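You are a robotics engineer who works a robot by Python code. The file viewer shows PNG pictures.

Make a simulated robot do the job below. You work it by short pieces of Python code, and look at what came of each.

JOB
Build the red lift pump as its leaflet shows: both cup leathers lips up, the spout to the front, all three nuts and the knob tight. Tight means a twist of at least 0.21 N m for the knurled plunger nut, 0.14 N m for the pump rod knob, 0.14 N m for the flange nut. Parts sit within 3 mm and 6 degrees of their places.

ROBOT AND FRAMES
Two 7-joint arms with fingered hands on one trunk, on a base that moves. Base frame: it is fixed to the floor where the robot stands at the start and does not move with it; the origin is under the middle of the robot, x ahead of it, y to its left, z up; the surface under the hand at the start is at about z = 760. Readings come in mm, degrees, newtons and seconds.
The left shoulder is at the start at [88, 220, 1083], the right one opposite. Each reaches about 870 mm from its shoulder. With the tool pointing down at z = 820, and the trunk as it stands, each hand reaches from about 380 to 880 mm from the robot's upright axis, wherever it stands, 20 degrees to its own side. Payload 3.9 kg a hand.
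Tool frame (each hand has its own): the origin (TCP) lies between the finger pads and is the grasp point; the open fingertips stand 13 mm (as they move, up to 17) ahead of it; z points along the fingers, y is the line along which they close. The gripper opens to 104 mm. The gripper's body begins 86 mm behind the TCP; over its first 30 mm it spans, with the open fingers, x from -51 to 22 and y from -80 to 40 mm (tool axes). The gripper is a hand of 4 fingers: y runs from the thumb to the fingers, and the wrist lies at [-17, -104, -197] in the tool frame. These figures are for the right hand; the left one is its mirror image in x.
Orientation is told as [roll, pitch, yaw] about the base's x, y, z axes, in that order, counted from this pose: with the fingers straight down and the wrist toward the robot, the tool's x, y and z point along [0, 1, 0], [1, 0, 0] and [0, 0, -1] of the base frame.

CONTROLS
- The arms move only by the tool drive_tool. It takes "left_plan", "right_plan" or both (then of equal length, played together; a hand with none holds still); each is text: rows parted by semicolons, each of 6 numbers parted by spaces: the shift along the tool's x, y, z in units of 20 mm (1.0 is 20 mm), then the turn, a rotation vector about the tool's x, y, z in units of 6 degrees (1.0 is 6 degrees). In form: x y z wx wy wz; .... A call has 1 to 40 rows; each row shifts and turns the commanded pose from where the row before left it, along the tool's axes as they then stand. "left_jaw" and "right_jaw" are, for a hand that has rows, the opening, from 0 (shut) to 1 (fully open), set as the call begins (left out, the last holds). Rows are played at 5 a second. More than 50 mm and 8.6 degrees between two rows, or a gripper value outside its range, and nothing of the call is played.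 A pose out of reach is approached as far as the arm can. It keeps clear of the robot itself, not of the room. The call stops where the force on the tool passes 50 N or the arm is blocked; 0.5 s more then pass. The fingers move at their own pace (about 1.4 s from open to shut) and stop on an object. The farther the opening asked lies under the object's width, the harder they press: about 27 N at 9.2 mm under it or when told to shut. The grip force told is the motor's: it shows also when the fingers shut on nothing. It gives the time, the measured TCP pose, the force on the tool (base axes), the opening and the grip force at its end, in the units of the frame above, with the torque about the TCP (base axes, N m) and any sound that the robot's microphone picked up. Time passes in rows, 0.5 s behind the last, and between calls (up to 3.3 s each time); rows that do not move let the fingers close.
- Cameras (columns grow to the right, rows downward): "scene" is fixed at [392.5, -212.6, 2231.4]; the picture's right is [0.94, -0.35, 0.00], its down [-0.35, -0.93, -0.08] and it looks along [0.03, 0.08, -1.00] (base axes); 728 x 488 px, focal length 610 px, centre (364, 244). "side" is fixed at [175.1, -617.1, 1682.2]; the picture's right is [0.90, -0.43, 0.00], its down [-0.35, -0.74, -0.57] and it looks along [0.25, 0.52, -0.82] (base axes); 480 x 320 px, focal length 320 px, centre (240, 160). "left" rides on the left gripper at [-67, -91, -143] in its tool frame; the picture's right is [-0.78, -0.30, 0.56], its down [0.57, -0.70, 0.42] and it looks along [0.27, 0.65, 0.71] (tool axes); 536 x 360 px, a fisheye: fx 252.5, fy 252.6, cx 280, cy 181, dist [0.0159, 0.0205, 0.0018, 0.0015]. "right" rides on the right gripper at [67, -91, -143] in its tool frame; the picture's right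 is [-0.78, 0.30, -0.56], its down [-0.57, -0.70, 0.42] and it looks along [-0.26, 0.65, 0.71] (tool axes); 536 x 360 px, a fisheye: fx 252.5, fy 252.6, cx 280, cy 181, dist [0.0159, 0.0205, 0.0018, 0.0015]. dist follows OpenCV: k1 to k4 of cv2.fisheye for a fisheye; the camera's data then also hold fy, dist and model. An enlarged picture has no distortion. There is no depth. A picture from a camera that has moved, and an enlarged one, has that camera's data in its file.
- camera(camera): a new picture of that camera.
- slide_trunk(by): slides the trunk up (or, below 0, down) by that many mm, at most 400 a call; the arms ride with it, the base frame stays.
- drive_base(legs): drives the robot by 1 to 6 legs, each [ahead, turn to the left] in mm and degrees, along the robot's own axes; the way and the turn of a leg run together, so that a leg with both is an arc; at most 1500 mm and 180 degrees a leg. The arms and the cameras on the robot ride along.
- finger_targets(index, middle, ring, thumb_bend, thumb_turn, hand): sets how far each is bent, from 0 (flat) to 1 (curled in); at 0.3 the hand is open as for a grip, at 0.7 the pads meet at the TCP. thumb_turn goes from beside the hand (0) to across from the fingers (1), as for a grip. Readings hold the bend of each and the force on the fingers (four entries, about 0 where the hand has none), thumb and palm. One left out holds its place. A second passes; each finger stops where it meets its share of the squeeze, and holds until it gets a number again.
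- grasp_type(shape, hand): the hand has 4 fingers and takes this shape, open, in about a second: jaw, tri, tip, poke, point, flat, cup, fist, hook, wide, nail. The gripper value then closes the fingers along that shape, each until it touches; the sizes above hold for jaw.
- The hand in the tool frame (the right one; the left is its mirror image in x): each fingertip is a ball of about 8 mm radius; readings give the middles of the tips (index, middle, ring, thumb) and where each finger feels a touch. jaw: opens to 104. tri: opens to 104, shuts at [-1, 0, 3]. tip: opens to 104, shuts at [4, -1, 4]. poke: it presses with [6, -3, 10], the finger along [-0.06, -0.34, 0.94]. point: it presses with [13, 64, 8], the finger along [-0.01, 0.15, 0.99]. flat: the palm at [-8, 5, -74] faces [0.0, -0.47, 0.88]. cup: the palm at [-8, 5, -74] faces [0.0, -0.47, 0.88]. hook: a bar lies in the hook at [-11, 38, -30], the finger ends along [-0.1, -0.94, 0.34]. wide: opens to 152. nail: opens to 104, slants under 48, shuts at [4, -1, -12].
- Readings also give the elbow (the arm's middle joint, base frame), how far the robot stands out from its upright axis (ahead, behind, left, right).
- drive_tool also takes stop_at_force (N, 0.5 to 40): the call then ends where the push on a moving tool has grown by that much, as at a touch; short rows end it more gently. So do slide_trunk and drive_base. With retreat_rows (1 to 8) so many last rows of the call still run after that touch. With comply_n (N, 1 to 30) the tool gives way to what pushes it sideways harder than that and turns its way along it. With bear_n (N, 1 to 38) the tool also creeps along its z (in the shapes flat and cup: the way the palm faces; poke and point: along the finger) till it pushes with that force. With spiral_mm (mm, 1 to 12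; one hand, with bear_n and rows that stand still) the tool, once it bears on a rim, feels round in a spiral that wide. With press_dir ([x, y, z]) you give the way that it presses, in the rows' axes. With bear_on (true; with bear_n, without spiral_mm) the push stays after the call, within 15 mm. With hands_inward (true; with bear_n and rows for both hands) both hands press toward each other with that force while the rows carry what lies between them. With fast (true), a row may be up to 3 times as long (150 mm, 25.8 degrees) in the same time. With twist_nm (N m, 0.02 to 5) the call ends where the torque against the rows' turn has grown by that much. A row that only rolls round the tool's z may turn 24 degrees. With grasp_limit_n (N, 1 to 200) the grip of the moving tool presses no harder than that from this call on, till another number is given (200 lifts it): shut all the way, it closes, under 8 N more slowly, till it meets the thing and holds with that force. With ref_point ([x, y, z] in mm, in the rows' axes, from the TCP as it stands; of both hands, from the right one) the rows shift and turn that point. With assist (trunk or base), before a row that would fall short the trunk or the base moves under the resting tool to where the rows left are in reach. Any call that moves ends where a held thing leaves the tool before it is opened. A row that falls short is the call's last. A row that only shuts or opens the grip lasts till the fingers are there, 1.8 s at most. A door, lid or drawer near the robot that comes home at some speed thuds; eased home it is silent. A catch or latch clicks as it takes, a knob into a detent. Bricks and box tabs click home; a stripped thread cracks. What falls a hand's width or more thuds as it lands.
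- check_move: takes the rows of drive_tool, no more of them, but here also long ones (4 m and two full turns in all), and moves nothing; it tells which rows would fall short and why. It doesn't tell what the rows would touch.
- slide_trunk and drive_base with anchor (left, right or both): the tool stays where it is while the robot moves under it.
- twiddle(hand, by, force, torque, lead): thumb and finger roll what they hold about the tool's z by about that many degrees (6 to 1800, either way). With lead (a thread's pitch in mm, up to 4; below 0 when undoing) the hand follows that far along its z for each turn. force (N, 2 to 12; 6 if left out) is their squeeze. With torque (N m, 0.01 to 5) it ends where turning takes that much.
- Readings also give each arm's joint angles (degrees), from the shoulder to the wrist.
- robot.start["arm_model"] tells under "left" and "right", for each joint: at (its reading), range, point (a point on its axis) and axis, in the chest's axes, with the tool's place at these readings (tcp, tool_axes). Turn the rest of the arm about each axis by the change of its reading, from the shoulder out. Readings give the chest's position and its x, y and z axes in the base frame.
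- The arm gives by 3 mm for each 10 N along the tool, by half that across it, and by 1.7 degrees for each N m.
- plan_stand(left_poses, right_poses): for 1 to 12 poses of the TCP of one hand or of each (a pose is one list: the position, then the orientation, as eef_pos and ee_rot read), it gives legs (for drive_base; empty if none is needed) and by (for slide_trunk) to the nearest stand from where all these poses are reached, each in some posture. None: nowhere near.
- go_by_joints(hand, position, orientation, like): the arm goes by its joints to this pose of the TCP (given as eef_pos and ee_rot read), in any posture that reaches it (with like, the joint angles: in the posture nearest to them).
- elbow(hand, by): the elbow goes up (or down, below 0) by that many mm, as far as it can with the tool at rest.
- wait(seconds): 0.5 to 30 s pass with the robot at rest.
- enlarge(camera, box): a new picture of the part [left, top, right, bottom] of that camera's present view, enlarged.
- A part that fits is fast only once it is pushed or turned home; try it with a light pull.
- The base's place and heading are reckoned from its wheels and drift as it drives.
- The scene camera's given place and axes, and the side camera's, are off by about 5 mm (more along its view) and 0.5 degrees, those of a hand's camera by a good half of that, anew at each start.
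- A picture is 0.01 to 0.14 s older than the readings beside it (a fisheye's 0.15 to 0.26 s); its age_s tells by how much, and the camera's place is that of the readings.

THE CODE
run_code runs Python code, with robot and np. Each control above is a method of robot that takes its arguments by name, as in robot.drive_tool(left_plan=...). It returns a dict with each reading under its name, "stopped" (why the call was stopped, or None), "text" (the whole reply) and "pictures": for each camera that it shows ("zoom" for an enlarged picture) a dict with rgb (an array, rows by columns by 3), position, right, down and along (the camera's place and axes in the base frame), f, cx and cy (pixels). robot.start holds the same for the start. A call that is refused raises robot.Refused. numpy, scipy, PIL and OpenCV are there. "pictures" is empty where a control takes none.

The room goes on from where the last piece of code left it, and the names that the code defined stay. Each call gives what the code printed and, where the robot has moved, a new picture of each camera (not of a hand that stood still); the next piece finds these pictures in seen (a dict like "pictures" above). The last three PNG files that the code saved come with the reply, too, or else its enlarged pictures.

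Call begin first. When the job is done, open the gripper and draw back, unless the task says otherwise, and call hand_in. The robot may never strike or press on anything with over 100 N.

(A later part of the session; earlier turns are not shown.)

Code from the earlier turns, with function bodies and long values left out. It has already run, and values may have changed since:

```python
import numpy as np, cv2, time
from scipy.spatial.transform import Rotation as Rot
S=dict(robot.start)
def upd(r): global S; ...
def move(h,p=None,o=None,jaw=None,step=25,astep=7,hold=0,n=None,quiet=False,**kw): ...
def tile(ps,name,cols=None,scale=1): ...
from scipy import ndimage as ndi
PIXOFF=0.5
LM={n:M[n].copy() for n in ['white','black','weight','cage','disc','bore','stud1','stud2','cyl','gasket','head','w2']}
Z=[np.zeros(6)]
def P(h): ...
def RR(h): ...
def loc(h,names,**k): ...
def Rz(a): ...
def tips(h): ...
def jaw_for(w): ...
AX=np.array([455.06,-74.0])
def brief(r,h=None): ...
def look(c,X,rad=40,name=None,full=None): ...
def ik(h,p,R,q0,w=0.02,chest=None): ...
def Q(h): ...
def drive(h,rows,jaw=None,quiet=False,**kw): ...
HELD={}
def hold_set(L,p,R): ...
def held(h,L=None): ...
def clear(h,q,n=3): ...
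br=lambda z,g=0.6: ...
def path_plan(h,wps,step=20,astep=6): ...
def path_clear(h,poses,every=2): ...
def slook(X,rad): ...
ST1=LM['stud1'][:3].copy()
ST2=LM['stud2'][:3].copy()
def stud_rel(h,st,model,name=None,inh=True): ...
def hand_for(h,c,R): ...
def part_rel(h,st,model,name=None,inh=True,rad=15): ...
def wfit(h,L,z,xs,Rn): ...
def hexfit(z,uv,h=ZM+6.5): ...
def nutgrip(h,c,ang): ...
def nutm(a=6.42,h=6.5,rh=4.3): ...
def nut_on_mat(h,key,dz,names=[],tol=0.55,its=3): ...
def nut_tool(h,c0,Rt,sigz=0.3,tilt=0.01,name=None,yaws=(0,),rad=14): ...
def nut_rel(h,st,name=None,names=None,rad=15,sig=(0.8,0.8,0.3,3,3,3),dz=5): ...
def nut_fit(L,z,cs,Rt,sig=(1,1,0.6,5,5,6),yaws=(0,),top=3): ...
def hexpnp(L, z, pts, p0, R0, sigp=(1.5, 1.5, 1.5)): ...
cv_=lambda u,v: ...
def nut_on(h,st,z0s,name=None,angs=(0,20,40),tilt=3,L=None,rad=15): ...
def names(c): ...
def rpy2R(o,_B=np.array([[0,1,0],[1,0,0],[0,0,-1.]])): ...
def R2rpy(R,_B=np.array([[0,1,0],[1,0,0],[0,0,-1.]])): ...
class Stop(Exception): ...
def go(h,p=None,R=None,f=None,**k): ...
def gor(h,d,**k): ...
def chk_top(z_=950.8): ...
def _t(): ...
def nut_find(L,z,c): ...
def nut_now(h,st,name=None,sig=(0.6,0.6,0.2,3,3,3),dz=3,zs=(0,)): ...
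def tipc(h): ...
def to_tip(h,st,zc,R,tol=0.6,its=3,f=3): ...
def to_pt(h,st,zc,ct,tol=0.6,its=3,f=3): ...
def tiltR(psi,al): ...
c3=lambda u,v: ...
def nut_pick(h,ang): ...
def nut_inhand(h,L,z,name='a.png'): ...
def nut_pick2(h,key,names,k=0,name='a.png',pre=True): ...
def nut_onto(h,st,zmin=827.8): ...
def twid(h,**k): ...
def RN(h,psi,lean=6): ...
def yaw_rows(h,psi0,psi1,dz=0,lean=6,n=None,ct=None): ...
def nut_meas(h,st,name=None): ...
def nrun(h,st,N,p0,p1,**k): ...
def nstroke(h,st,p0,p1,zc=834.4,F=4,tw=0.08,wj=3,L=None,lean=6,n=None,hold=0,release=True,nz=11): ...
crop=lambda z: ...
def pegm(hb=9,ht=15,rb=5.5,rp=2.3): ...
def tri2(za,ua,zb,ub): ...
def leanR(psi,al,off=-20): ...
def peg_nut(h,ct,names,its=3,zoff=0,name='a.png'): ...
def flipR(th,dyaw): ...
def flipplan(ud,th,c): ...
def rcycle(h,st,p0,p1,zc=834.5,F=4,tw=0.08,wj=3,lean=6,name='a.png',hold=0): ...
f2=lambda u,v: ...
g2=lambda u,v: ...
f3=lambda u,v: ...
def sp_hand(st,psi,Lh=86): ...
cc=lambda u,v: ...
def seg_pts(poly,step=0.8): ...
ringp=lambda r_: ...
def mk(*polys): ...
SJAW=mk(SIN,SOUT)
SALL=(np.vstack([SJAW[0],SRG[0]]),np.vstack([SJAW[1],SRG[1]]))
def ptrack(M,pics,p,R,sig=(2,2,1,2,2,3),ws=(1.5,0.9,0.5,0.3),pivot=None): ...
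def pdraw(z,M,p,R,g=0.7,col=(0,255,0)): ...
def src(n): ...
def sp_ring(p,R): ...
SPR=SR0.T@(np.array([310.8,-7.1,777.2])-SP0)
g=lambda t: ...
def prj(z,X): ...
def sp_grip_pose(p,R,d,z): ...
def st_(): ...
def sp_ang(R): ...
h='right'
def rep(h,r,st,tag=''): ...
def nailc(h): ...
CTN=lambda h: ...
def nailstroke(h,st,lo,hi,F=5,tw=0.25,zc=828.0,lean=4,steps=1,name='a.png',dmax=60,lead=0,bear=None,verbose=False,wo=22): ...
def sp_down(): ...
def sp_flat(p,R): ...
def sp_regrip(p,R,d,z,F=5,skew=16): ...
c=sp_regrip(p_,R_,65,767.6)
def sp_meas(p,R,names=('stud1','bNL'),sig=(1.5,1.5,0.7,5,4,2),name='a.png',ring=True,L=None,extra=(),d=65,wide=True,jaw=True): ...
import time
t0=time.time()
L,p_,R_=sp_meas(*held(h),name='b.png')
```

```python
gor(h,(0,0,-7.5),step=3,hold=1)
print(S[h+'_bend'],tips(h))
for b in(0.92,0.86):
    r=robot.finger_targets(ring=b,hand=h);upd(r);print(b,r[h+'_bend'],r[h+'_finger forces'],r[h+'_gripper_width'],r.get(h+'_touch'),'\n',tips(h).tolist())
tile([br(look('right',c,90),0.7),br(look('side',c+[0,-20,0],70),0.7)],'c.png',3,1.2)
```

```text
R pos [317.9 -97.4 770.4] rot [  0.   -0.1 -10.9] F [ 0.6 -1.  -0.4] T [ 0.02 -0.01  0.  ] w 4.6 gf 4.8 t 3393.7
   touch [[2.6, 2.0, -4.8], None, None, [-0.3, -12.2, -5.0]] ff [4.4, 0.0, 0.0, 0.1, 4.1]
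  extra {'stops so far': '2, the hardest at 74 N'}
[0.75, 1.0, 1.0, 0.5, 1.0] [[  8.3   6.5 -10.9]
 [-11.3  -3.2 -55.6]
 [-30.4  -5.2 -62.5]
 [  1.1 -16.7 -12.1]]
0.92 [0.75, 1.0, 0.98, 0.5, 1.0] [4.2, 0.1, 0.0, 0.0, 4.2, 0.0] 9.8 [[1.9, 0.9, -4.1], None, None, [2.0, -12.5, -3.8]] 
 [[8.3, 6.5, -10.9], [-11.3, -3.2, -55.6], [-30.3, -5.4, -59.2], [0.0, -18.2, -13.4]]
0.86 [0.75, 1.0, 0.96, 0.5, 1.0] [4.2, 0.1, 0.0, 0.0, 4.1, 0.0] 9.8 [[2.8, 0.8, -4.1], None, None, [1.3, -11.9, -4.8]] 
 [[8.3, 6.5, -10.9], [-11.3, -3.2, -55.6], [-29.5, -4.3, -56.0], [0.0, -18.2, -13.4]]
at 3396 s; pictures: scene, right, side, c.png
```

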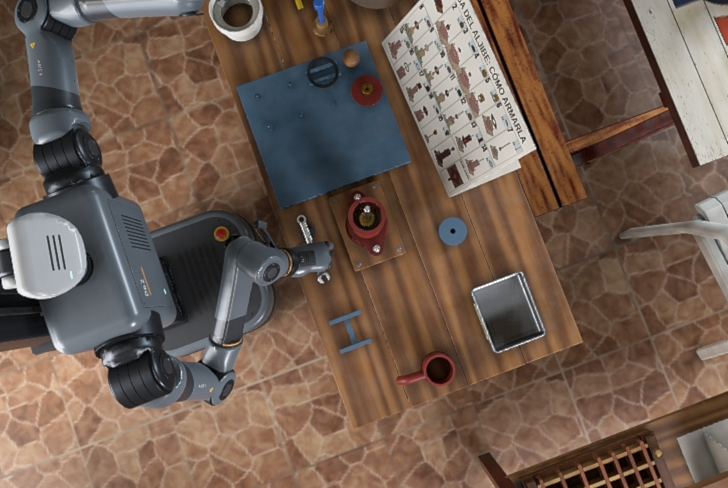

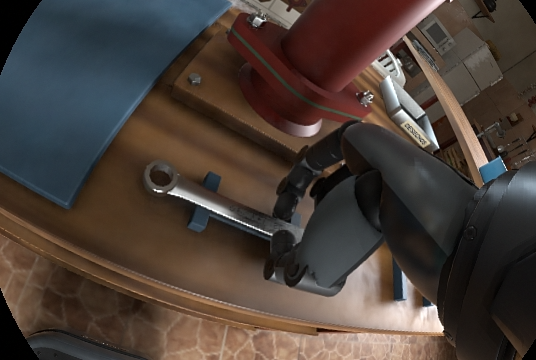

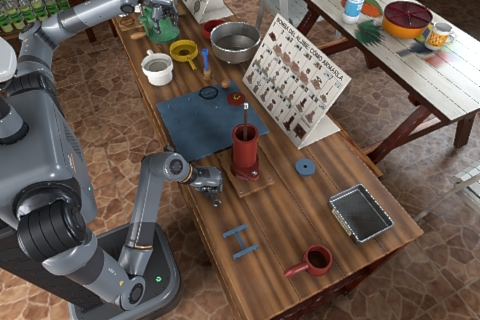

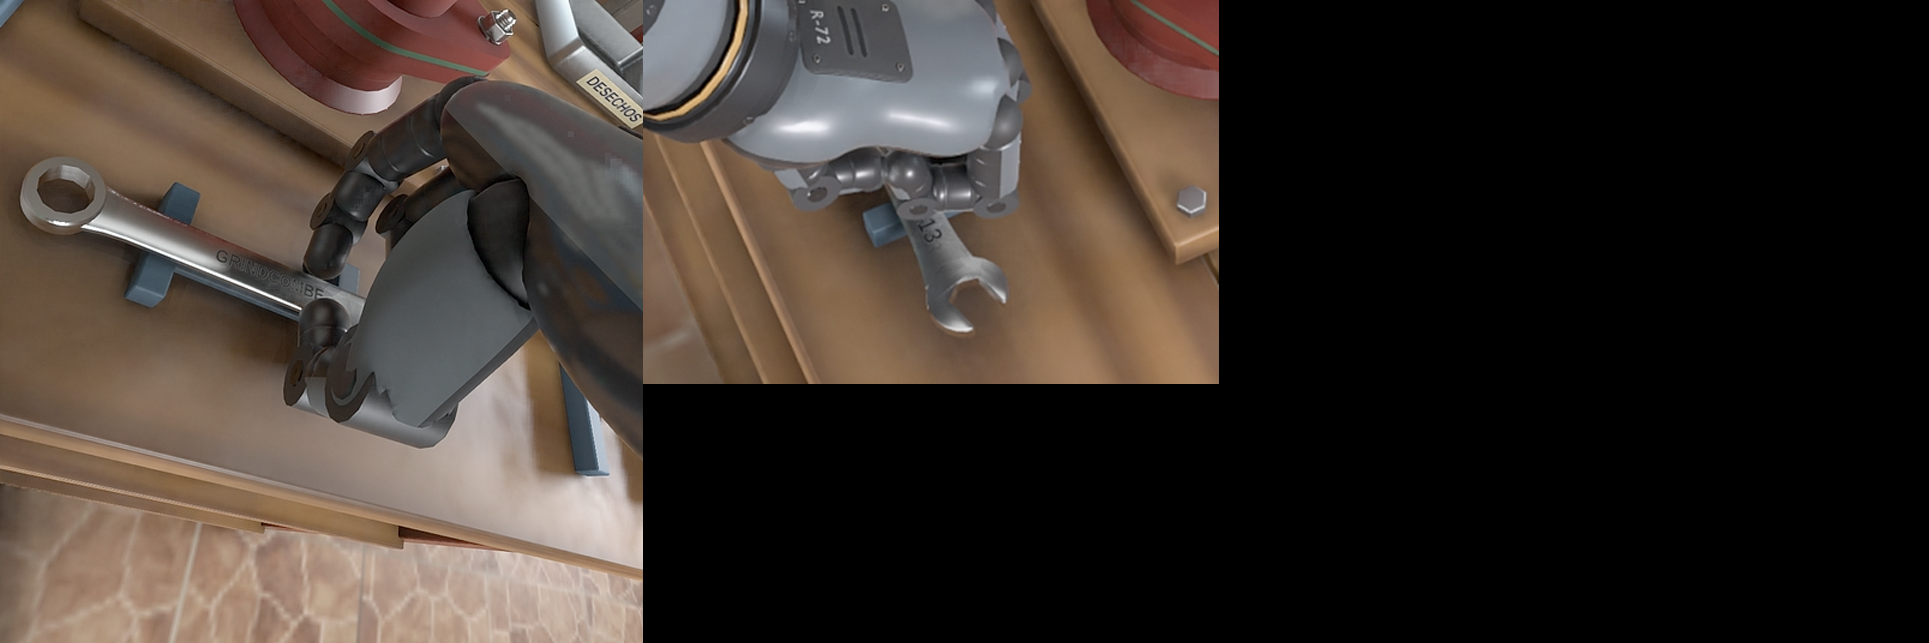

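```python
upd(robot.wait(seconds=3));print(S[h+'_bend'],tips(h)[2],S[h+'_finger forces'])
for b in(0.82,0.78):
    r=robot.finger_targets(ring=b,hand=h);upd(r);upd(robot.wait(seconds=2));print(b,S[h+'_bend'],S[h+'_finger forces'],S.get(h+'_touch'),tips(h)[2])
tile([br(look('side',c+[0,-20,0],70),0.7)],'c.png',1,1.4)
```

```text
[0.75, 1.0, 0.96, 0.5, 1.0] [-29.5  -4.3 -56. ] [4.3, 0.1, 0.0, 0.0, 4.2, 0.0]
0.82 [0.75, 1.0, 0.94, 0.5, 1.0] [4.2, 0.0, 0.1, 0.0, 4.2, 0.0] [[1.8, 1.5, -3.9], None, None, [2.6, -11.5, -3.5]] [-29.5  -4.8 -52.3]
0.78 [0.75, 1.0, 0.92, 0.5, 1.0] [4.2, 0.0, 0.0, 0.0, 4.3, 0.0] [[1.9, 0.8, -3.9], None, None, [2.5, -12.0, -4.4]] [-29.6  -6.5 -49.6]
at 3405 s; pictures: scene, side, c.png
```

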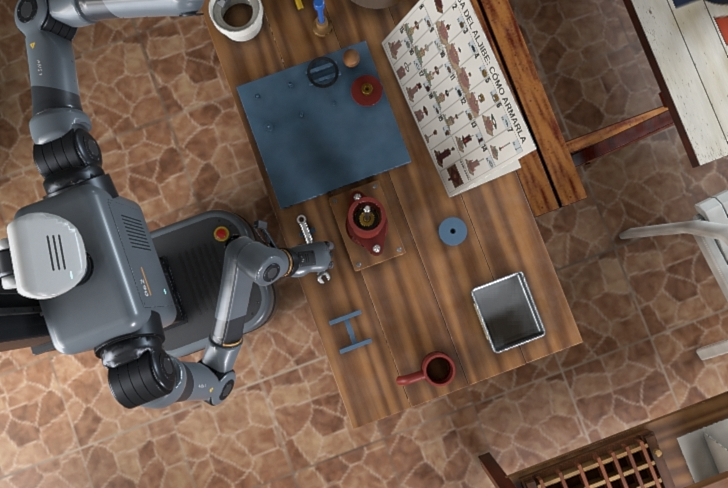

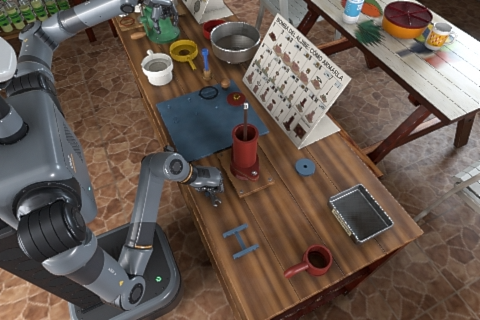

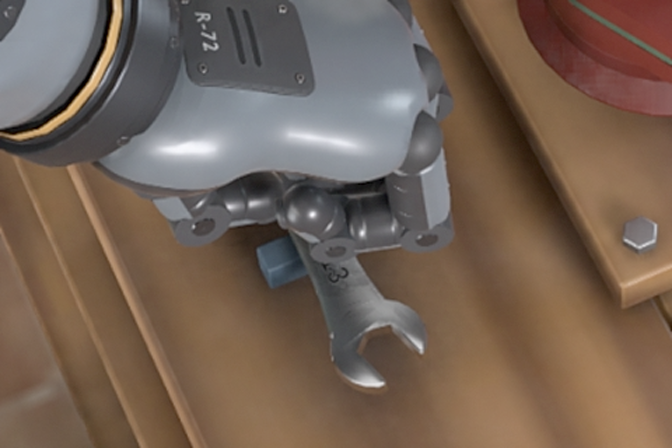

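```python
for i in range(12):
    b=S[h+'_bend'][2]
    r=robot.finger_targets(ring=max(0.7,b-0.06),hand=h);upd(r);print(S[h+'_bend'],S[h+'_finger forces'],tips(h)[2],r.get(h+'_touch')[2])
    if tips(h)[2][2]>-23 or S[h+'_finger forces'][2]>0.3: break
tile([br(look('right',c,90),0.7),br(look('side',c+[0,-20,0],70),0.7)],'c.png',2,1.2)
```

```text
[0.75, 1.0, 0.92, 0.5, 1.0] [4.2, 0.0, 0.0, 0.0, 4.2, 0.1] [-30.8  -8.3 -49.2] None
[0.75, 1.0, 0.92, 0.5, 1.0] [4.2, 0.0, 0.0, 0.0, 4.2, 0.0] [-29.  -11.8 -47.9] None
[0.75, 1.0, 0.91, 0.5, 1.0] [4.2, 0.1, 0.1, 0.1, 4.2, 0.1] [-29.2 -13.  -45.8] None
[0.75, 1.0, 0.9, 0.5, 1.0] [4.2, 0.0, 0.1, 0.1, 4.2, 0.1] [-29.  -13.1 -43.8] None
[0.75, 1.0, 0.89, 0.5, 1.0] [4.2, 0.0, 0.0, 0.1, 4.2, 0.0] [-29.6 -13.1 -41.1] None
[0.75, 1.0, 0.88, 0.5, 1.0] [4.3, 0.0, 0.1, 0.1, 4.2, 0.0] [-29.1 -12.7 -39. ] None
[0.75, 1.0, 0.87, 0.5, 1.0] [4.1, 0.1, 0.0, 0.0, 4.2, 0.1] [-28.7 -12.3 -36.8] None
[0.75, 1.0, 0.86, 0.5, 1.0] [4.3, 0.0, 0.1, 0.1, 4.2, 0.0] [-29.  -13.6 -33.3] None
[0.75, 1.0, 0.84, 0.5, 1.0] [4.2, 0.0, 0.0, 0.0, 4.2, 0.0] [-28.5 -11.6 -30.1] None
[0.75, 1.0, 0.83, 0.5, 1.0] [4.2, 0.0, 0.0, 0.0, 4.1, 0.1] [-28.7 -10.7 -27.3] None
[0.75, 1.0, 0.82, 0.5, 1.0] [4.2, 0.0, 0.0, 0.0, 4.2, 0.0] [-29.  -10.7 -25.3] None
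[0.75, 1.0, 0.81, 0.5, 1.0] [4.2, 0.0, 0.0, 0.1, 4.2, 0.1] [-29.2  -8.7 -24. ] None
at 3417 s; pictures: scene, side, c.png
```

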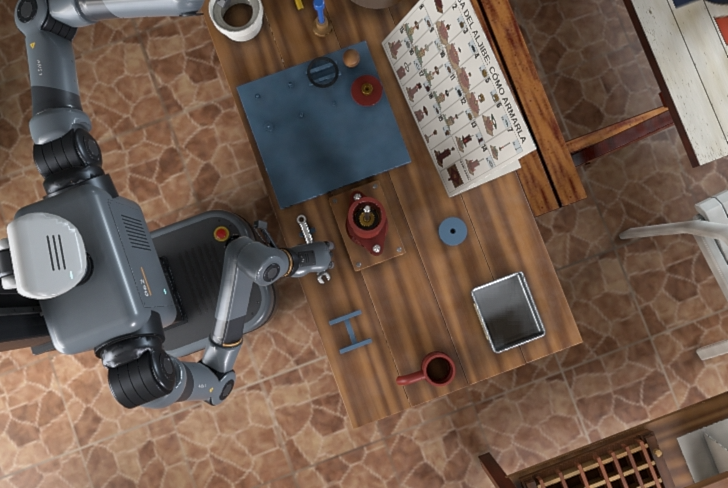

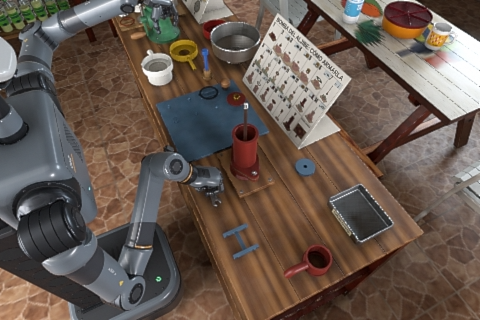

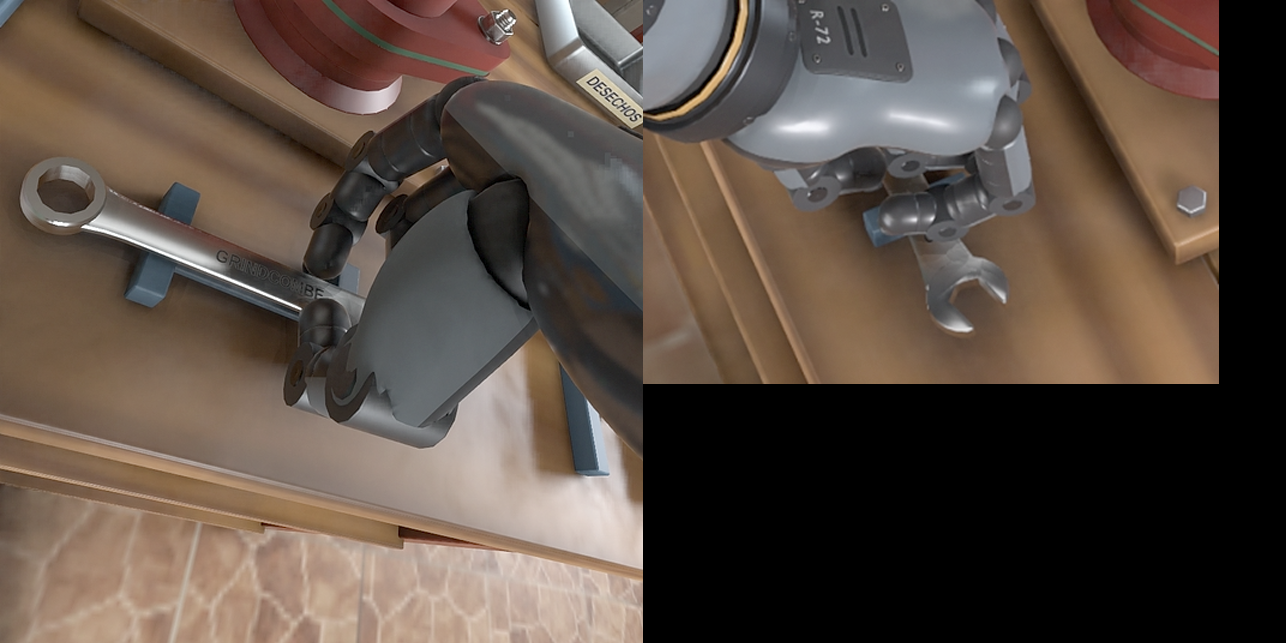

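```python
for i in range(4):
    b=S[h+'_bend'][2]
    r=robot.finger_targets(ring=max(0.7,b-0.06),hand=h);upd(r);print(S[h+'_bend'],S[h+'_finger forces'],tips(h)[2],r.get(h+'_touch'))
    if tips(h)[2][2]>-19.5 or S[h+'_finger forces'][2]>0.3: break
z0=br(look('right',c,90),0.7)
gor(h,(0,0,5),step=2.5,hold=1);z1=br(look('right',c+[0,0,5],90),0.7)
gor(h,(0,0,6),step=2.5,hold=1);z2=br(look('right',c+[0,0,11],90),0.7)
upd(robot.wait(seconds=3));st_();z3=br(look('right',c+[0,0,11],90),0.7)
tile([z0,z1,z2,z3,br(look('side',c+[0,-20,10],70),0.7)],'c.png',3,0.9)
```

```text
[0.75, 1.0, 0.81, 0.5, 1.0] [4.2, 0.0, 0.0, 0.0, 4.2, 0.0] [-29.8  -9.1 -22.6] [[1.7, 0.3, -4.1], None, None, [2.3, -12.1, -3.8]]
[0.75, 1.0, 0.8, 0.5, 1.0] [4.3, 0.0, 0.0, 0.1, 4.2, 0.0] [-28.6  -8.7 -20.8] [[1.9, 1.0, -3.9], None, None, [1.8, -12.2, -4.4]]
[0.75, 1.0, 0.79, 0.5, 1.0] [4.3, 0.0, 0.0, 0.0, 4.1, 0.1] [-29.8  -7.1 -17.7] [[2.4, 0.9, -3.9], None, None, [2.2, -12.2, -4.1]]
R pos [318.7 -96.2 777.4] rot [  0.   -0.1 -10.9] F [ 0.3  0.2 -1.9] T [-0.04 -0.01 -0.02] w 9.8 gf 4.2 t 3420.5
   touch [[1.9, 0.9, -3.6], None, None, [2.2, -13.1, -3.4]] ff [4.1, 0.0, 0.1, 0.0, 4.2]
  extra {'stops so far': '2, the hardest at 74 N'}
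R pos [318.9 -98.  782.6] rot [  0.   -0.1 -10.9] F [-0.1 -0.2 -1.1] T [ 0.   -0.02 -0.05] w 9.8 gf 3.9 t 3422.1
   touch [[2.1, 0.8, -3.4], None, None, [1.5, -12.8, -3.7]] ff [4.1, 0.1, 0.0, 0.0, 4.2]
  extra {'stops so far': '2, the hardest at 74 N'}
3425.6 w 9.8 gf 4.8 ff [4.1, 0.1, 0.0, 0.0, 4.2, 0.0] 
   touch [[2.7, 0.8, -4.3], None, None, [2.2, -13.0, -4.3]] 
   tips [[8.3, 6.5, -10.9], [-11.3, -3.2, -55.6], [0.2, -17.7, -12.3]]
at 3426 s; pictures: scene, right, side, c.png
```

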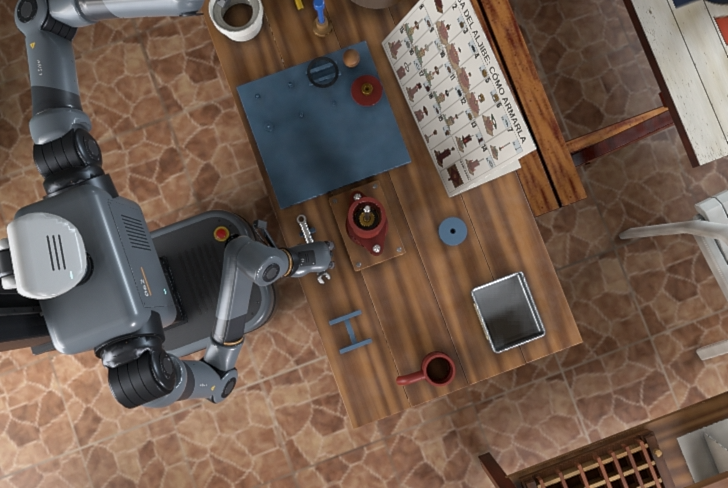

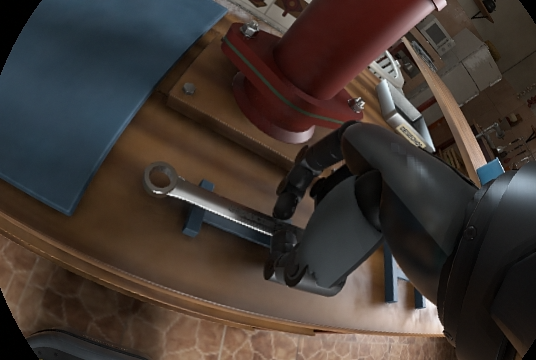

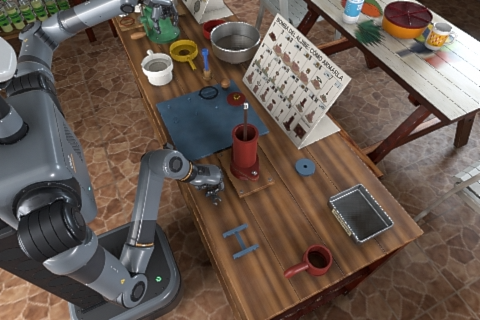

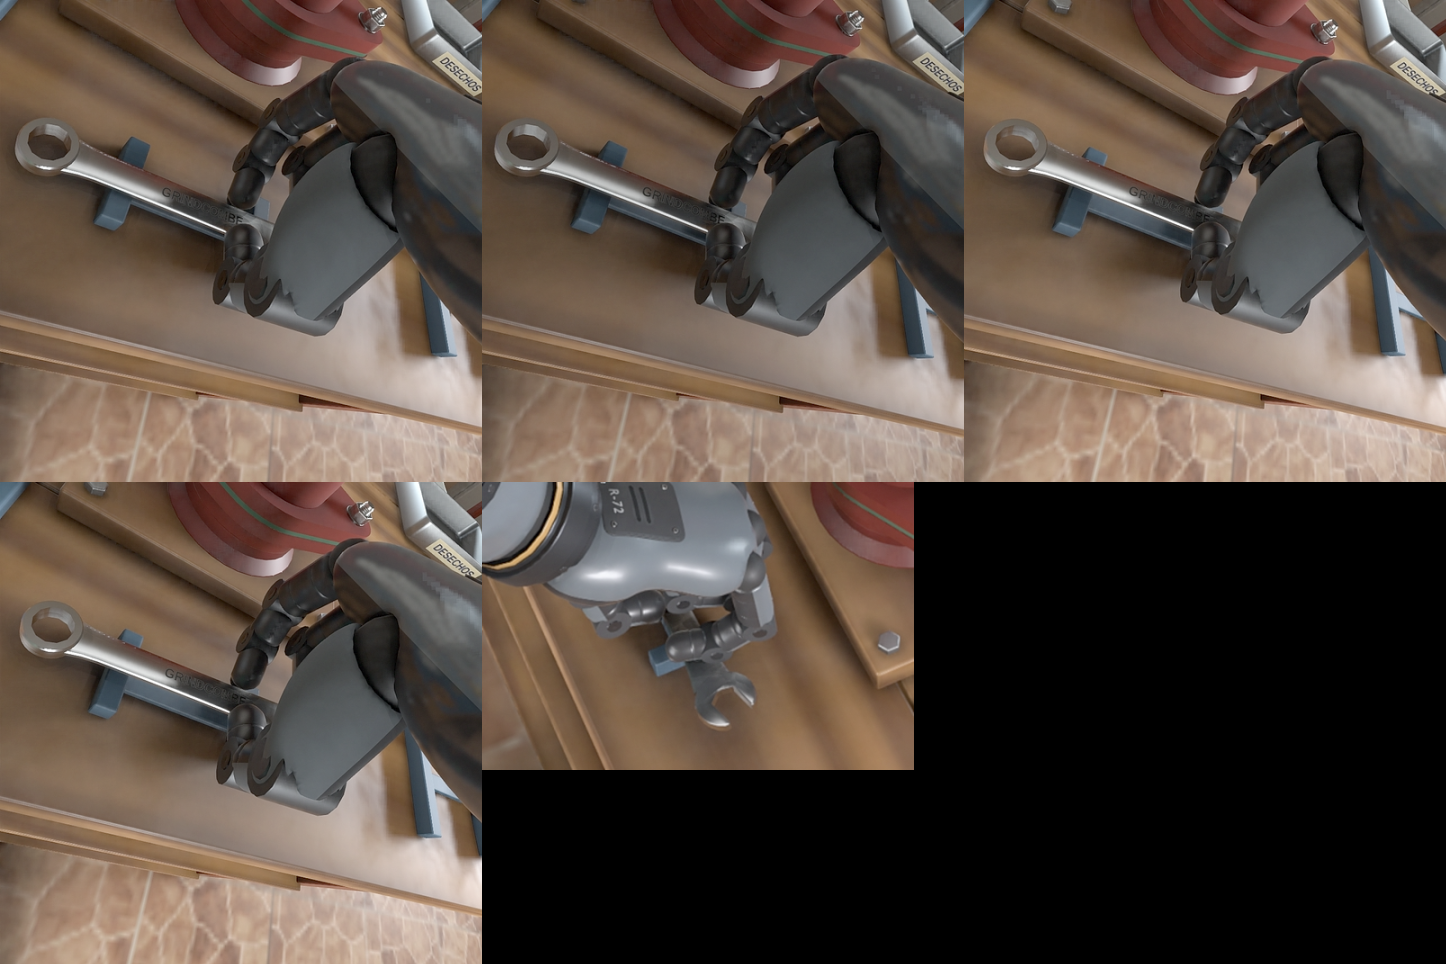

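```python
t0=time.time()
def sp_from(L,jr,rr,roll):
    j=L.p+L.R@np.array(jr,float);g=L.p+L.R@np.array(rr,float)
    u=(g-j)/np.linalg.norm(g-j);s=np.cross([0,0,1.],u);s/=np.linalg.norm(s);n=np.cross(u,s)
    D=Rot.from_rotvec(u*np.radians(roll)).as_matrix();B=np.c_[u,D@s,D@n]
    u0=SPR/np.linalg.norm(SPR);s0=np.cross([0,0,1.],u0);s0/=np.linalg.norm(s0);A=np.c_[u0,s0,np.cross(u0,s0)]
    return j,B@A.T
L=loc(h,['stud1','bNL'],verbose=False)
p_,R_=sp_from(L,(-58.5,9.1,-8.5),(87.7,-25.7,-9.5),-6)
L,p_,R_=sp_meas(p_,R_,L=L,wide=False,d=62);hold_set(L,p_,R_);print(time.time()-t0)
def sp_pose(st,jd,back=0,z=832.3):
    Rs=Rz(jd);ps=np.r_[st[:2],z]-Rs[:,0]*back
    a,b=HELD['right'];Rh=Rs@b.T;return ps-Rh@a,Rh
q=Q(h)
for st,jds,q0 in((ST1,(-31.4,-50,-70),q),(ST2,(85,73,60,50),np.array([-20,30,-20,80,-100,80,30.]))):
    for jd in jds:
        ph,Rh=sp_pose(st,jd);q0,e=ik(h,ph,Rh,q0);print(jd,ph,R2rpy(Rh),q0,round(e,2),clear(h,q0)[:2] if False else clear(h,q0,1)[:2],'AXtool',(Rh.T@(np.r_[AX[:2],930]-ph)))
```

```text
t 3426.1 spanner [ 316.45 -157.37  794.25] roll/pitch/dir [ -6.6  -3.  -75. ] inl 306 | hand [319.62 -98.29 782.89] rel [-58.62   8.11 -11.27] ring rel [ 88.22 -23.77  -5.28]
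22.08903694152832
-31.4 [415.74  34.59 823.6 ] [ 1.46  7.09 32.51] [ 34.     6.67 -33.59 105.45  20.42 -96.52  19.79] 0.01 [(14, 'neck', 'cyl')] AXtool [-110.06  -38.16 -105.3 ]
-50 [432.06  44.84 823.6 ] [ 1.46  7.09 13.91] [ 36.03   2.51 -35.52  99.81   9.39 -98.39  36.18] 0.0 [(26, 'palm', 'cyl')] AXtool [-118.18  -19.34 -107.85]
-70 [452.24  49.44 823.6 ] [ 1.46  7.09 -6.09] [  39.6    -1.95  -35.8    91.29    0.25 -101.79   53.13] 0.0 [(28, 'palm', 'cyl')] AXtool [-119.67    2.63 -110.63]
85 [ 432.49 -193.1   823.6 ] [  1.46   7.09 148.91] [ 57.64  42.53 -41.73  59.6  -91.57 113.    57.25] 0.03 [(21, 'palm', 'cyl')] AXtool [-110.79   28.7  -113.64]
73 [ 421.5  -187.22  823.6 ] [  1.46   7.09 136.91] [ 53.42  44.55 -38.54  65.45 -89.24 108.54  70.53] 0.0 [(15, 'palm', 'cyl')] AXtool [-102.72   39.29 -114.76]
60 [ 411.26 -178.43  823.6 ] [  1.46   7.09 123.91] [ 48.94  46.37 -35.25  71.86 -88.12 102.99  84.56] 0.0 [(8, 'palm', 'cyl')] AXtool [ -91.7    48.61 -115.64]
50 [ 404.89 -170.22  823.6 ] [  1.46   7.09 113.91] [ 45.77  47.56 -33.1   76.69 -88.19  98.36  95.21] 0.0 [(2, 'palm', 'cyl')] AXtool [ -81.94   53.97 -116.05]
at 3426 s; pictures: a.png
```

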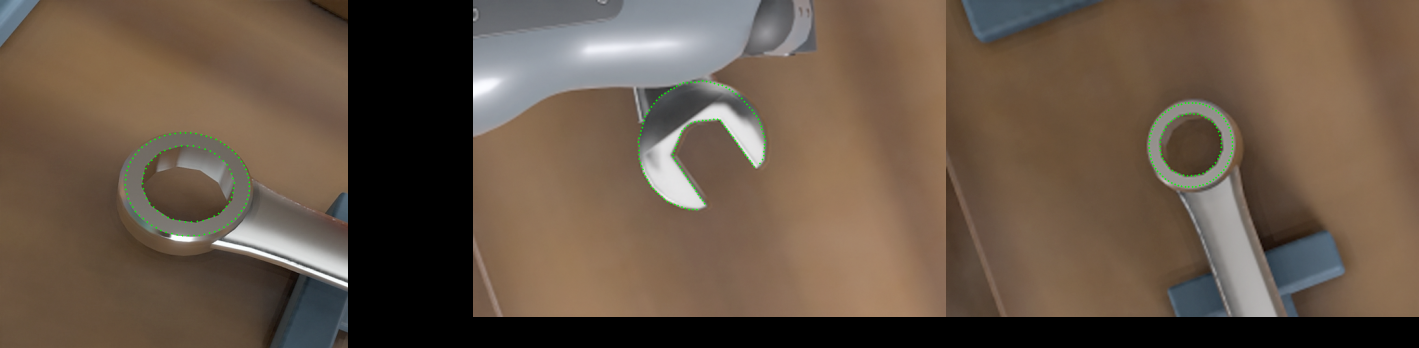

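```python
def shiftcam(z,d):
    z=dict(z);z['position']=np.array(z['position'])+d;return z
zn=look('side',ST2+[0,0,-6],28);zj=look('side',p_,28)
def gradmap(z):
    im=np.sqrt(np.asarray(z['rgb']).astype(np.float32));gx=ndi.gaussian_filter(im,(1.5,1.5,0),order=(0,1,0));gy=ndi.gaussian_filter(im,(1.5,1.5,0),order=(1,0,0));return gx,gy
def search2d(z,X,T,rng=14):
    gx,gy=gradmap(z);uv=prj(z,X)+PIXOFF;t=prj(z,X+0.2*T)+PIXOFF-uv;t/=np.linalg.norm(t,axis=1)[:,None]+1e-9;ppm=z['f']/np.linalg.norm(X.mean(0)-z['position'])
    best=[]
    for du in np.arange(-rng,rng,0.25):
        for dv in np.arange(-rng,rng,0.25):
            q=np.round(uv+np.array([du,dv])*ppm).astype(int);q[:,0]=q[:,0].clip(0,gx.shape[1]-1);q[:,1]=q[:,1].clip(0,gx.shape[0]-1)
            g=np.linalg.norm(-gx[q[:,1],q[:,0]]*t[:,1:2]+gy[q[:,1],q[:,0]]*t[:,0:1],axis=1);best.append((np.sqrt(g).mean(),du,dv))
    best.sort(reverse=True);return best[0],ppm
b1,ppm=search2d(zj,p_+SJAW[0]@R_.T,SJAW[1]@R_.T);print(b1,ppm)
th=np.linspace(0,2*np.pi,7)[:-1]+np.radians(43.1+30);C=np.c_[7.3*np.cos(th),7.3*np.sin(th),np.zeros(6)]
HX=np.concatenate([C[i]+(C[(i+1)%6]-C[i])*np.linspace(0.1,0.9,6)[:,None] for i in range(6)]);HT=np.concatenate([np.tile((C[(i+1)%6]-C[i])/7.3,(6,1)) for i in range(6)])
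b2,ppm2=search2d(zn,np.r_[ST2[:2],831.4]+HX,HT);print(b2)
ims=[]
for z,X,b,pm in((zj,p_+SJAW[0]@R_.T,b1,ppm),(zn,np.r_[ST2[:2],831.4]+HX,b2,ppm2)):
    im=cv2.resize(np.asarray(br(z,0.7)['rgb']).astype(np.uint8),None,fx=1.5,fy=1.5)
    for u in (prj(z,X)+PIXOFF+np.array(b[1:])*pm)*1.5: cv2.circle(im,(int(u[0]),int(u[1])),1,(0,255,0),-1)
    ims.append(im)
tile(ims,'a.png',2,1)
```

```text
(np.float64(0.6855169260868632), np.float64(-1.25), np.float64(4.0)) 5.062084513372465
(np.float64(1.023537995350479), np.float64(-2.0), np.float64(2.0))
at 3426 s; pictures: a.png
```

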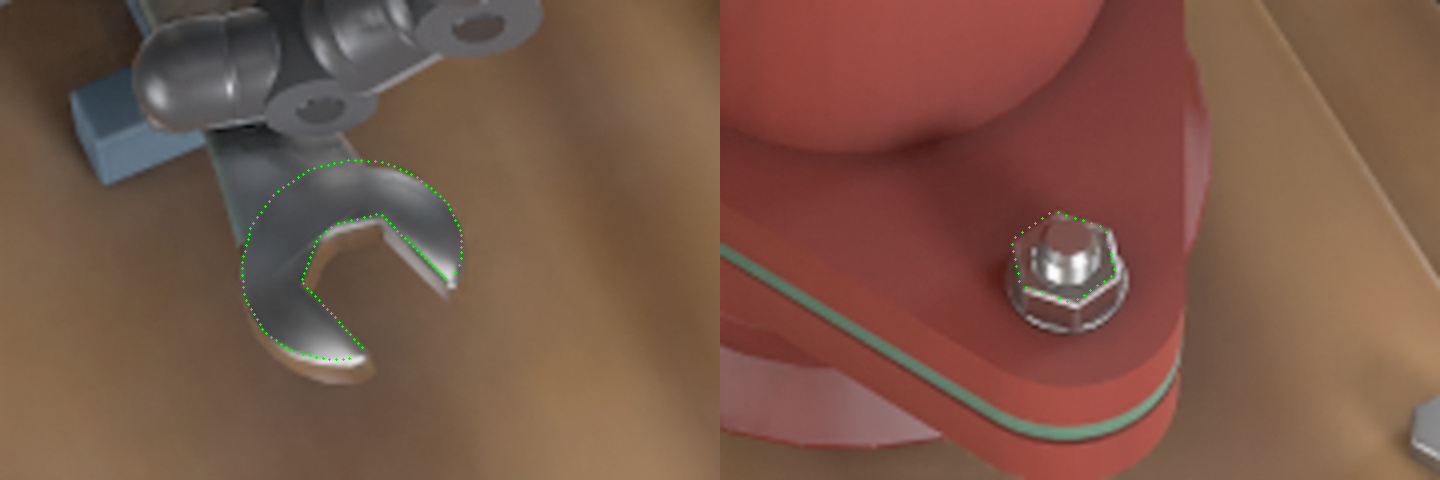

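```python
print({k:np.round(v,1) for k,v in LM.items() if k in('bNR','bFR','bNL','stud2')})
ims=[]
for nm in('bNR','bFR'):
    X=LM[nm][:3];z=look('side',X,28);th=np.linspace(0,2*np.pi,40);rr=5.3
    im=cv2.resize(np.asarray(br(z,0.7)['rgb']).astype(np.uint8),None,fx=1.5,fy=1.5)
    for u in (prj(z,X+np.c_[rr*np.cos(th),rr*np.sin(th),0*th])+PIXOFF+np.array([-2,2.])*ppm)*1.5: cv2.circle(im,(int(u[0]),int(u[1])),1,(0,255,0),-1)
    ims.append(im[140:340,260:460].repeat(3,0).repeat(3,1))
tile(ims,'a.png',2,1)
```

```text
{'stud2': array([ 455. , -137.9,  836.7,    3. ]), 'bNL': array([403.3,   7.8, 779.8,   4.9,  30. ]), 'bNR': array([ 403.2, -156. ,  779.1,    4.9,   30. ]), 'bFR': array([ 507.1, -156.1,  779.2,    4.9,   30. ])}
at 3426 s; pictures: a.png
```

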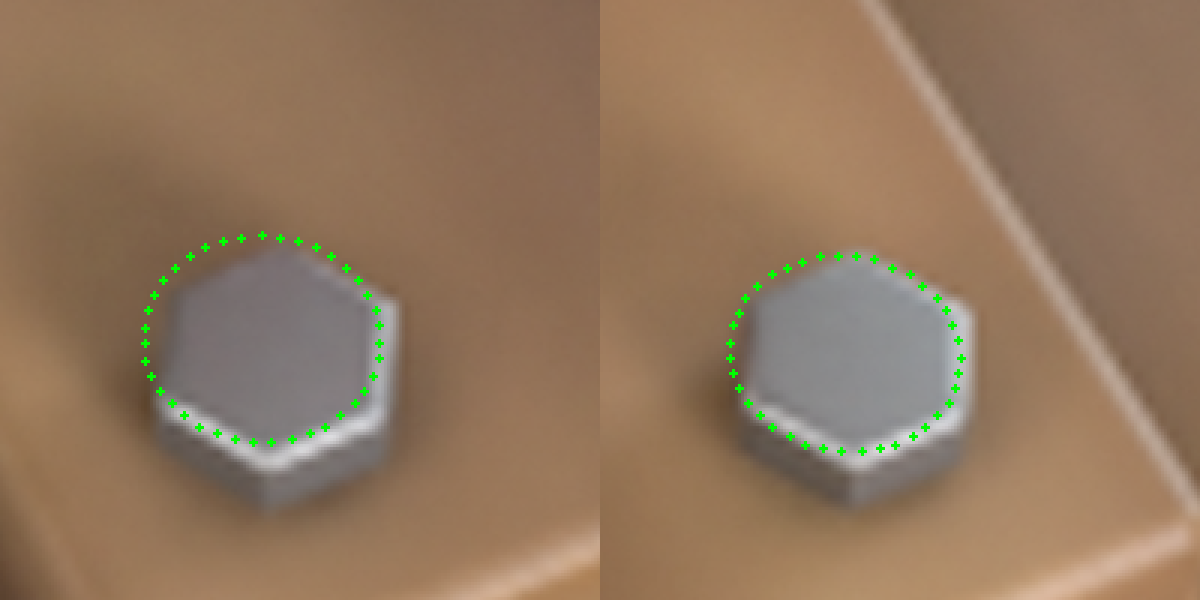

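```python
ph,Rh=sp_pose(ST1,-31.4,back=26,z=835)
wps=[(P(h)+[0,0,25],RR(h)),([325,-30,820],rpy2R([0,2,8])),([350,45,826],Rh),(ph,Rh)]
rows,poses=path_plan(h,wps,step=8,astep=3);path_clear(h,poses,6);print(len(rows))
r=drive(h,rows+Z,quiet=True,stop_at_force=3);brief(r,h);assert not r['stopped']
L=loc(h,['bNL','bFL','ringin'],verbose=True)
tile([br(L.look(sp_ring(*held(h,L)),60),0.7),slook(ST1+[-15,10,-5],40)],'c.png',2,1)
```

```text
0 [   5.   17.  -41.  132.  -15. -103.   51.] 0.0 [(44, 'palm', 'flange'), (52, 'palm', 'cyl')]
6 [  10.   15.  -41.  132.  -11. -106.   47.] 0.0 [(42, 'palm', 'cyl'), (59, 'palm', 'flange')]
12 [  15.   12.  -43.  130.   -4. -105.   40.] 0.0 [(37, 'palm', 'cyl'), (64, 'palm', 'flange')]
18 [  22.    9.  -41.  123.    8. -103.   31.] 0.0 [(44, 'palm', 'cyl'), (68, 'palm', 'flange')]
24 [  29.    6.  -38.  114.   17. -101.   24.] 0.0 [(55, 'palm', 'cyl'), (62, 'neck', 'cyl')]
28 [ 33.   6. -36. 109.  19. -98.  22.] 0.0 [(40, 'neck', 'cyl'), (41, 'palm', 'cyl')]
29
R pos [394.7  48.4 825.6] rot [ 1.3  7.1 31.9] F [-0.1 -0.6 -0.5] T [-0.03 -0.04  0.02] w 9.8 gf 3.7 t 3435.5
   touch [[1.7, 1.2, -4.4], None, None, [2.0, -12.0, -4.0]] ff [4.2, 0.1, 0.1, 0.0, 4.1]
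  extra {'stops so far': '2, the hardest at 74 N'}
loc right [393.96  48.93 825.36] [ 1.32  7.14 31.86] corr [1.35 0.04 0.36] {'ringin': (0.08, 0.8)}
at 3436 s; pictures: scene, right, side, c.png
```

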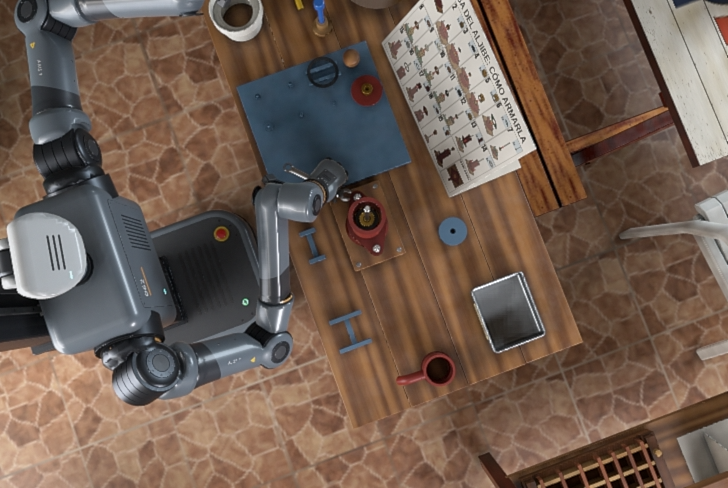

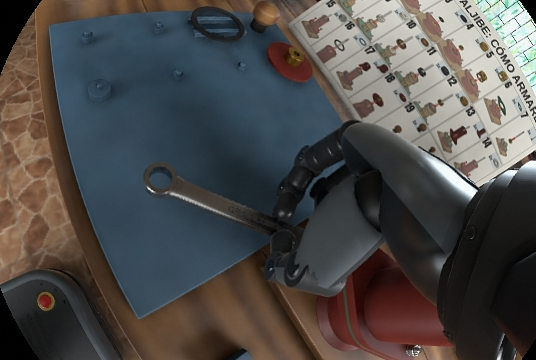

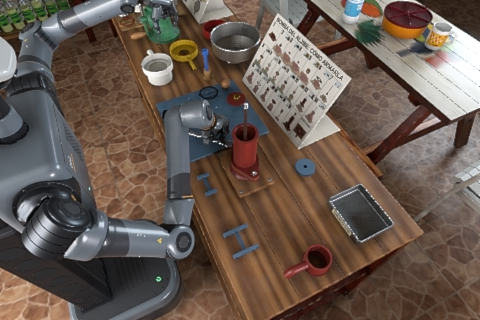

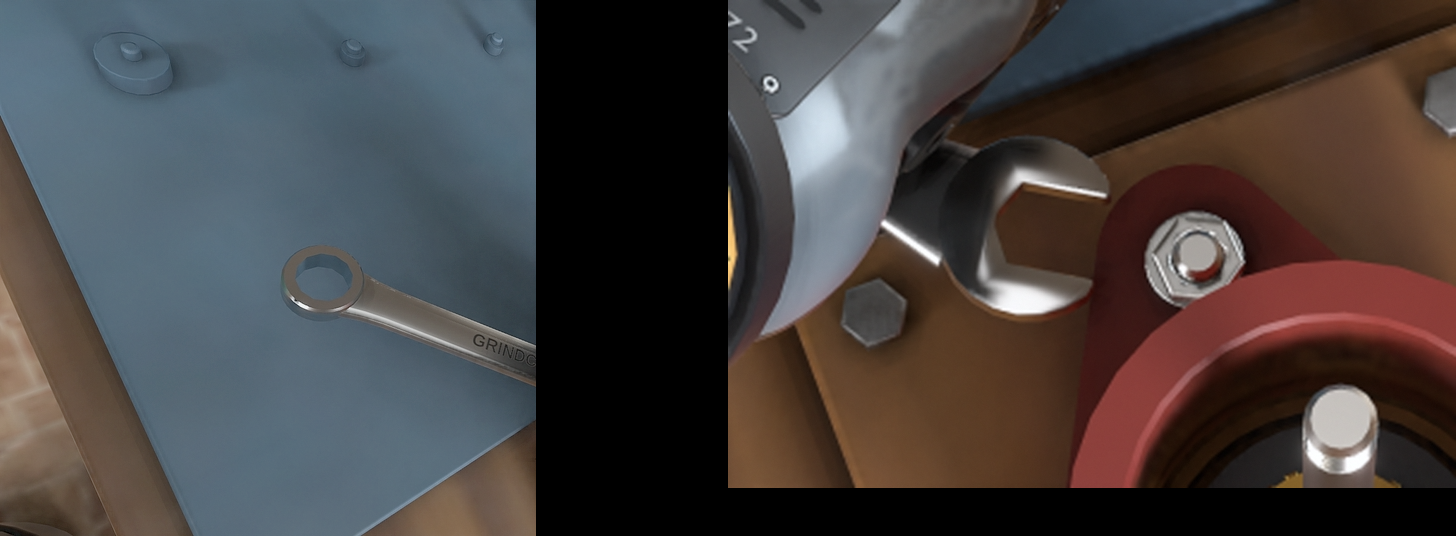

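```python
th=np.linspace(0,2*np.pi,7)[:-1]+np.radians(30);C=np.c_[7.5*np.cos(th),7.5*np.sin(th),np.zeros(6)]
HEXM=(np.concatenate([C[i]+(C[(i+1)%6]-C[i])*np.linspace(0.12,0.88,8)[:,None] for i in range(6)]),np.concatenate([np.tile((C[(i+1)%6]-C[i])/7.5,(8,1)) for i in range(6)]))
JS={}
def jaw_meas(st,nut=False,name='a.png',Mj=None):
    p,R=held(h);z=slook(0.5*(p+st),30)
    p=p+JS.get('d',0);R=Rz(JS.get('da',0))@R
    res=[ptrack(Mj or SJAW,[z],p+R@np.array(o,float),R,sig=(1.5,1.5,0.05,0.3,0.3,2),ws=(1.6,0.9,0.5,0.3)) for o in((0,0,0),(0,1.2,0),(0,-1.2,0))]
    p2,R2,n=max(res,key=lambda x:x[2]);p0,R0_=held(h)
    jd=np.degrees(np.arctan2(R2[1,0],R2[0,0]));JS['d']=p2-p0;JS['da']=(jd-np.degrees(np.arctan2(R0_[1,0],R0_[0,0]))+180)%360-180
    im=pdraw(z,SJAW,p2,R2)
    if nut:
        res=[ptrack(HEXM,[z],np.r_[st[:2],831.0],Rz(JS['a']+d_),sig=(0.4,0.4,0.05,0.1,0.1,8),ws=(0.7,0.45,0.3)) for d_ in(0,8,-8)]
        pn,Rn_,nn=max(res,key=lambda x:x[2]);print('nut',pn-st,[(round(np.degrees(np.arctan2(t[1][1,0],t[1][0,0]))%60,1),t[2]) for t in res])
        im=pdraw(dict(z,rgb=im),HEXM,pn,Rn_,g=0,col=(255,255,0))
    e=Rz(jd).T@(st-p2);JS.update(p=p2,jd=jd,e=e)
    print('jaw',np.round(p2,2),'dir %.1f'%jd,'inl',n,'stud ahead %.2f left %.2f'%(e[0],e[1]),'slip',np.round(JS['d'],1),round(JS['da'],1))
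    if name: tile([im,br(z,0.8)],name,2,1)
    return im
JS['a']=58.6
im=jaw_meas(ST1,nut=True)
```

```text
nut [-0.05  0.21 -5.79] [(np.float64(2.8), 41), (np.float64(4.1), 43), (np.float64(0.6), 42)]
jaw [432.64   3.31 834.19] dir -32.5 inl 122 stud ahead 26.23 left 0.83 slip [-0.3 -0.5 -0. ] -0.5
at 3436 s; pictures: a.png
```

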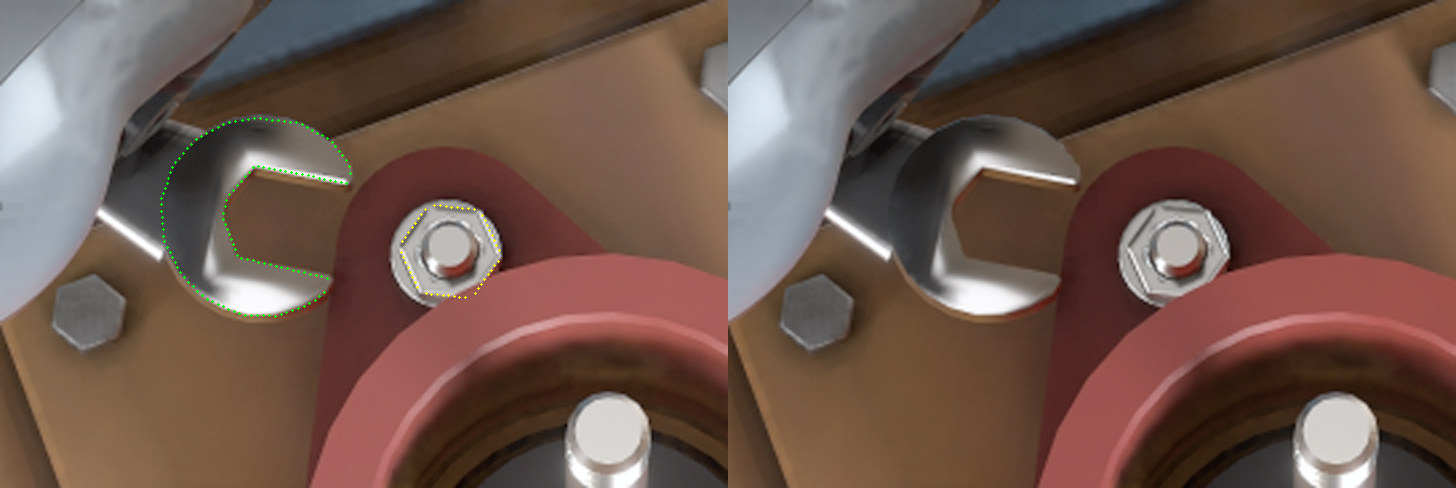

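```python
def jaw_go(st,ahead,jd,z=833.0,gain=1.0,f=2.5,step=2.0,left=0):
    p,R=held(h);p=p+JS['d']*[1,1,0];jd0=np.degrees(np.arctan2(R[1,0],R[0,0]))+JS['da']
    D=Rz((jd-jd0+180)%360-180);tgt=np.r_[st[:2],z]-Rz(jd)@np.array([ahead,left,0]);tgt=p+(tgt-p)*gain
    r=move(h,tgt+D@(P(h)-p),D@RR(h),step=step,astep=1.5,hold=2,quiet=True,stop_at_force=f)
    print('   F',r.get(h+'_mean force'),'ff',np.array(r[h+'_finger forces'])[[0,2,4]],'z',r[h+'_eef_pos'][2],'STOP' if r['stopped'] else '')
    return r
ims=[]
for ah in(18,14.5):
    r=jaw_go(ST1,ah,-30.5);ims.append(jaw_meas(ST1,name=None))
    if r['stopped']: break
tile(ims,'a.png',2,1)
```

```text
F [0.33, 0.29, -0.66] ff [4.2 0.  4. ] z 822.2 
jaw [440.31  -0.93 832.42] dir -30.7 inl 125 stud ahead 17.48 left -0.26 slip [ 0.4 -0.6  0. ] -0.8
   F [0.15, -0.3, -1.06] ff [4.1 0.  4.2] z 824.6 
jaw [442.49  -2.37 833.09] dir -30.7 inl 126 stud ahead 14.88 left -0.16 slip [ 0.3 -0.2  0. ] -1.1
at 3439 s; pictures: scene, right, side, a.png
```

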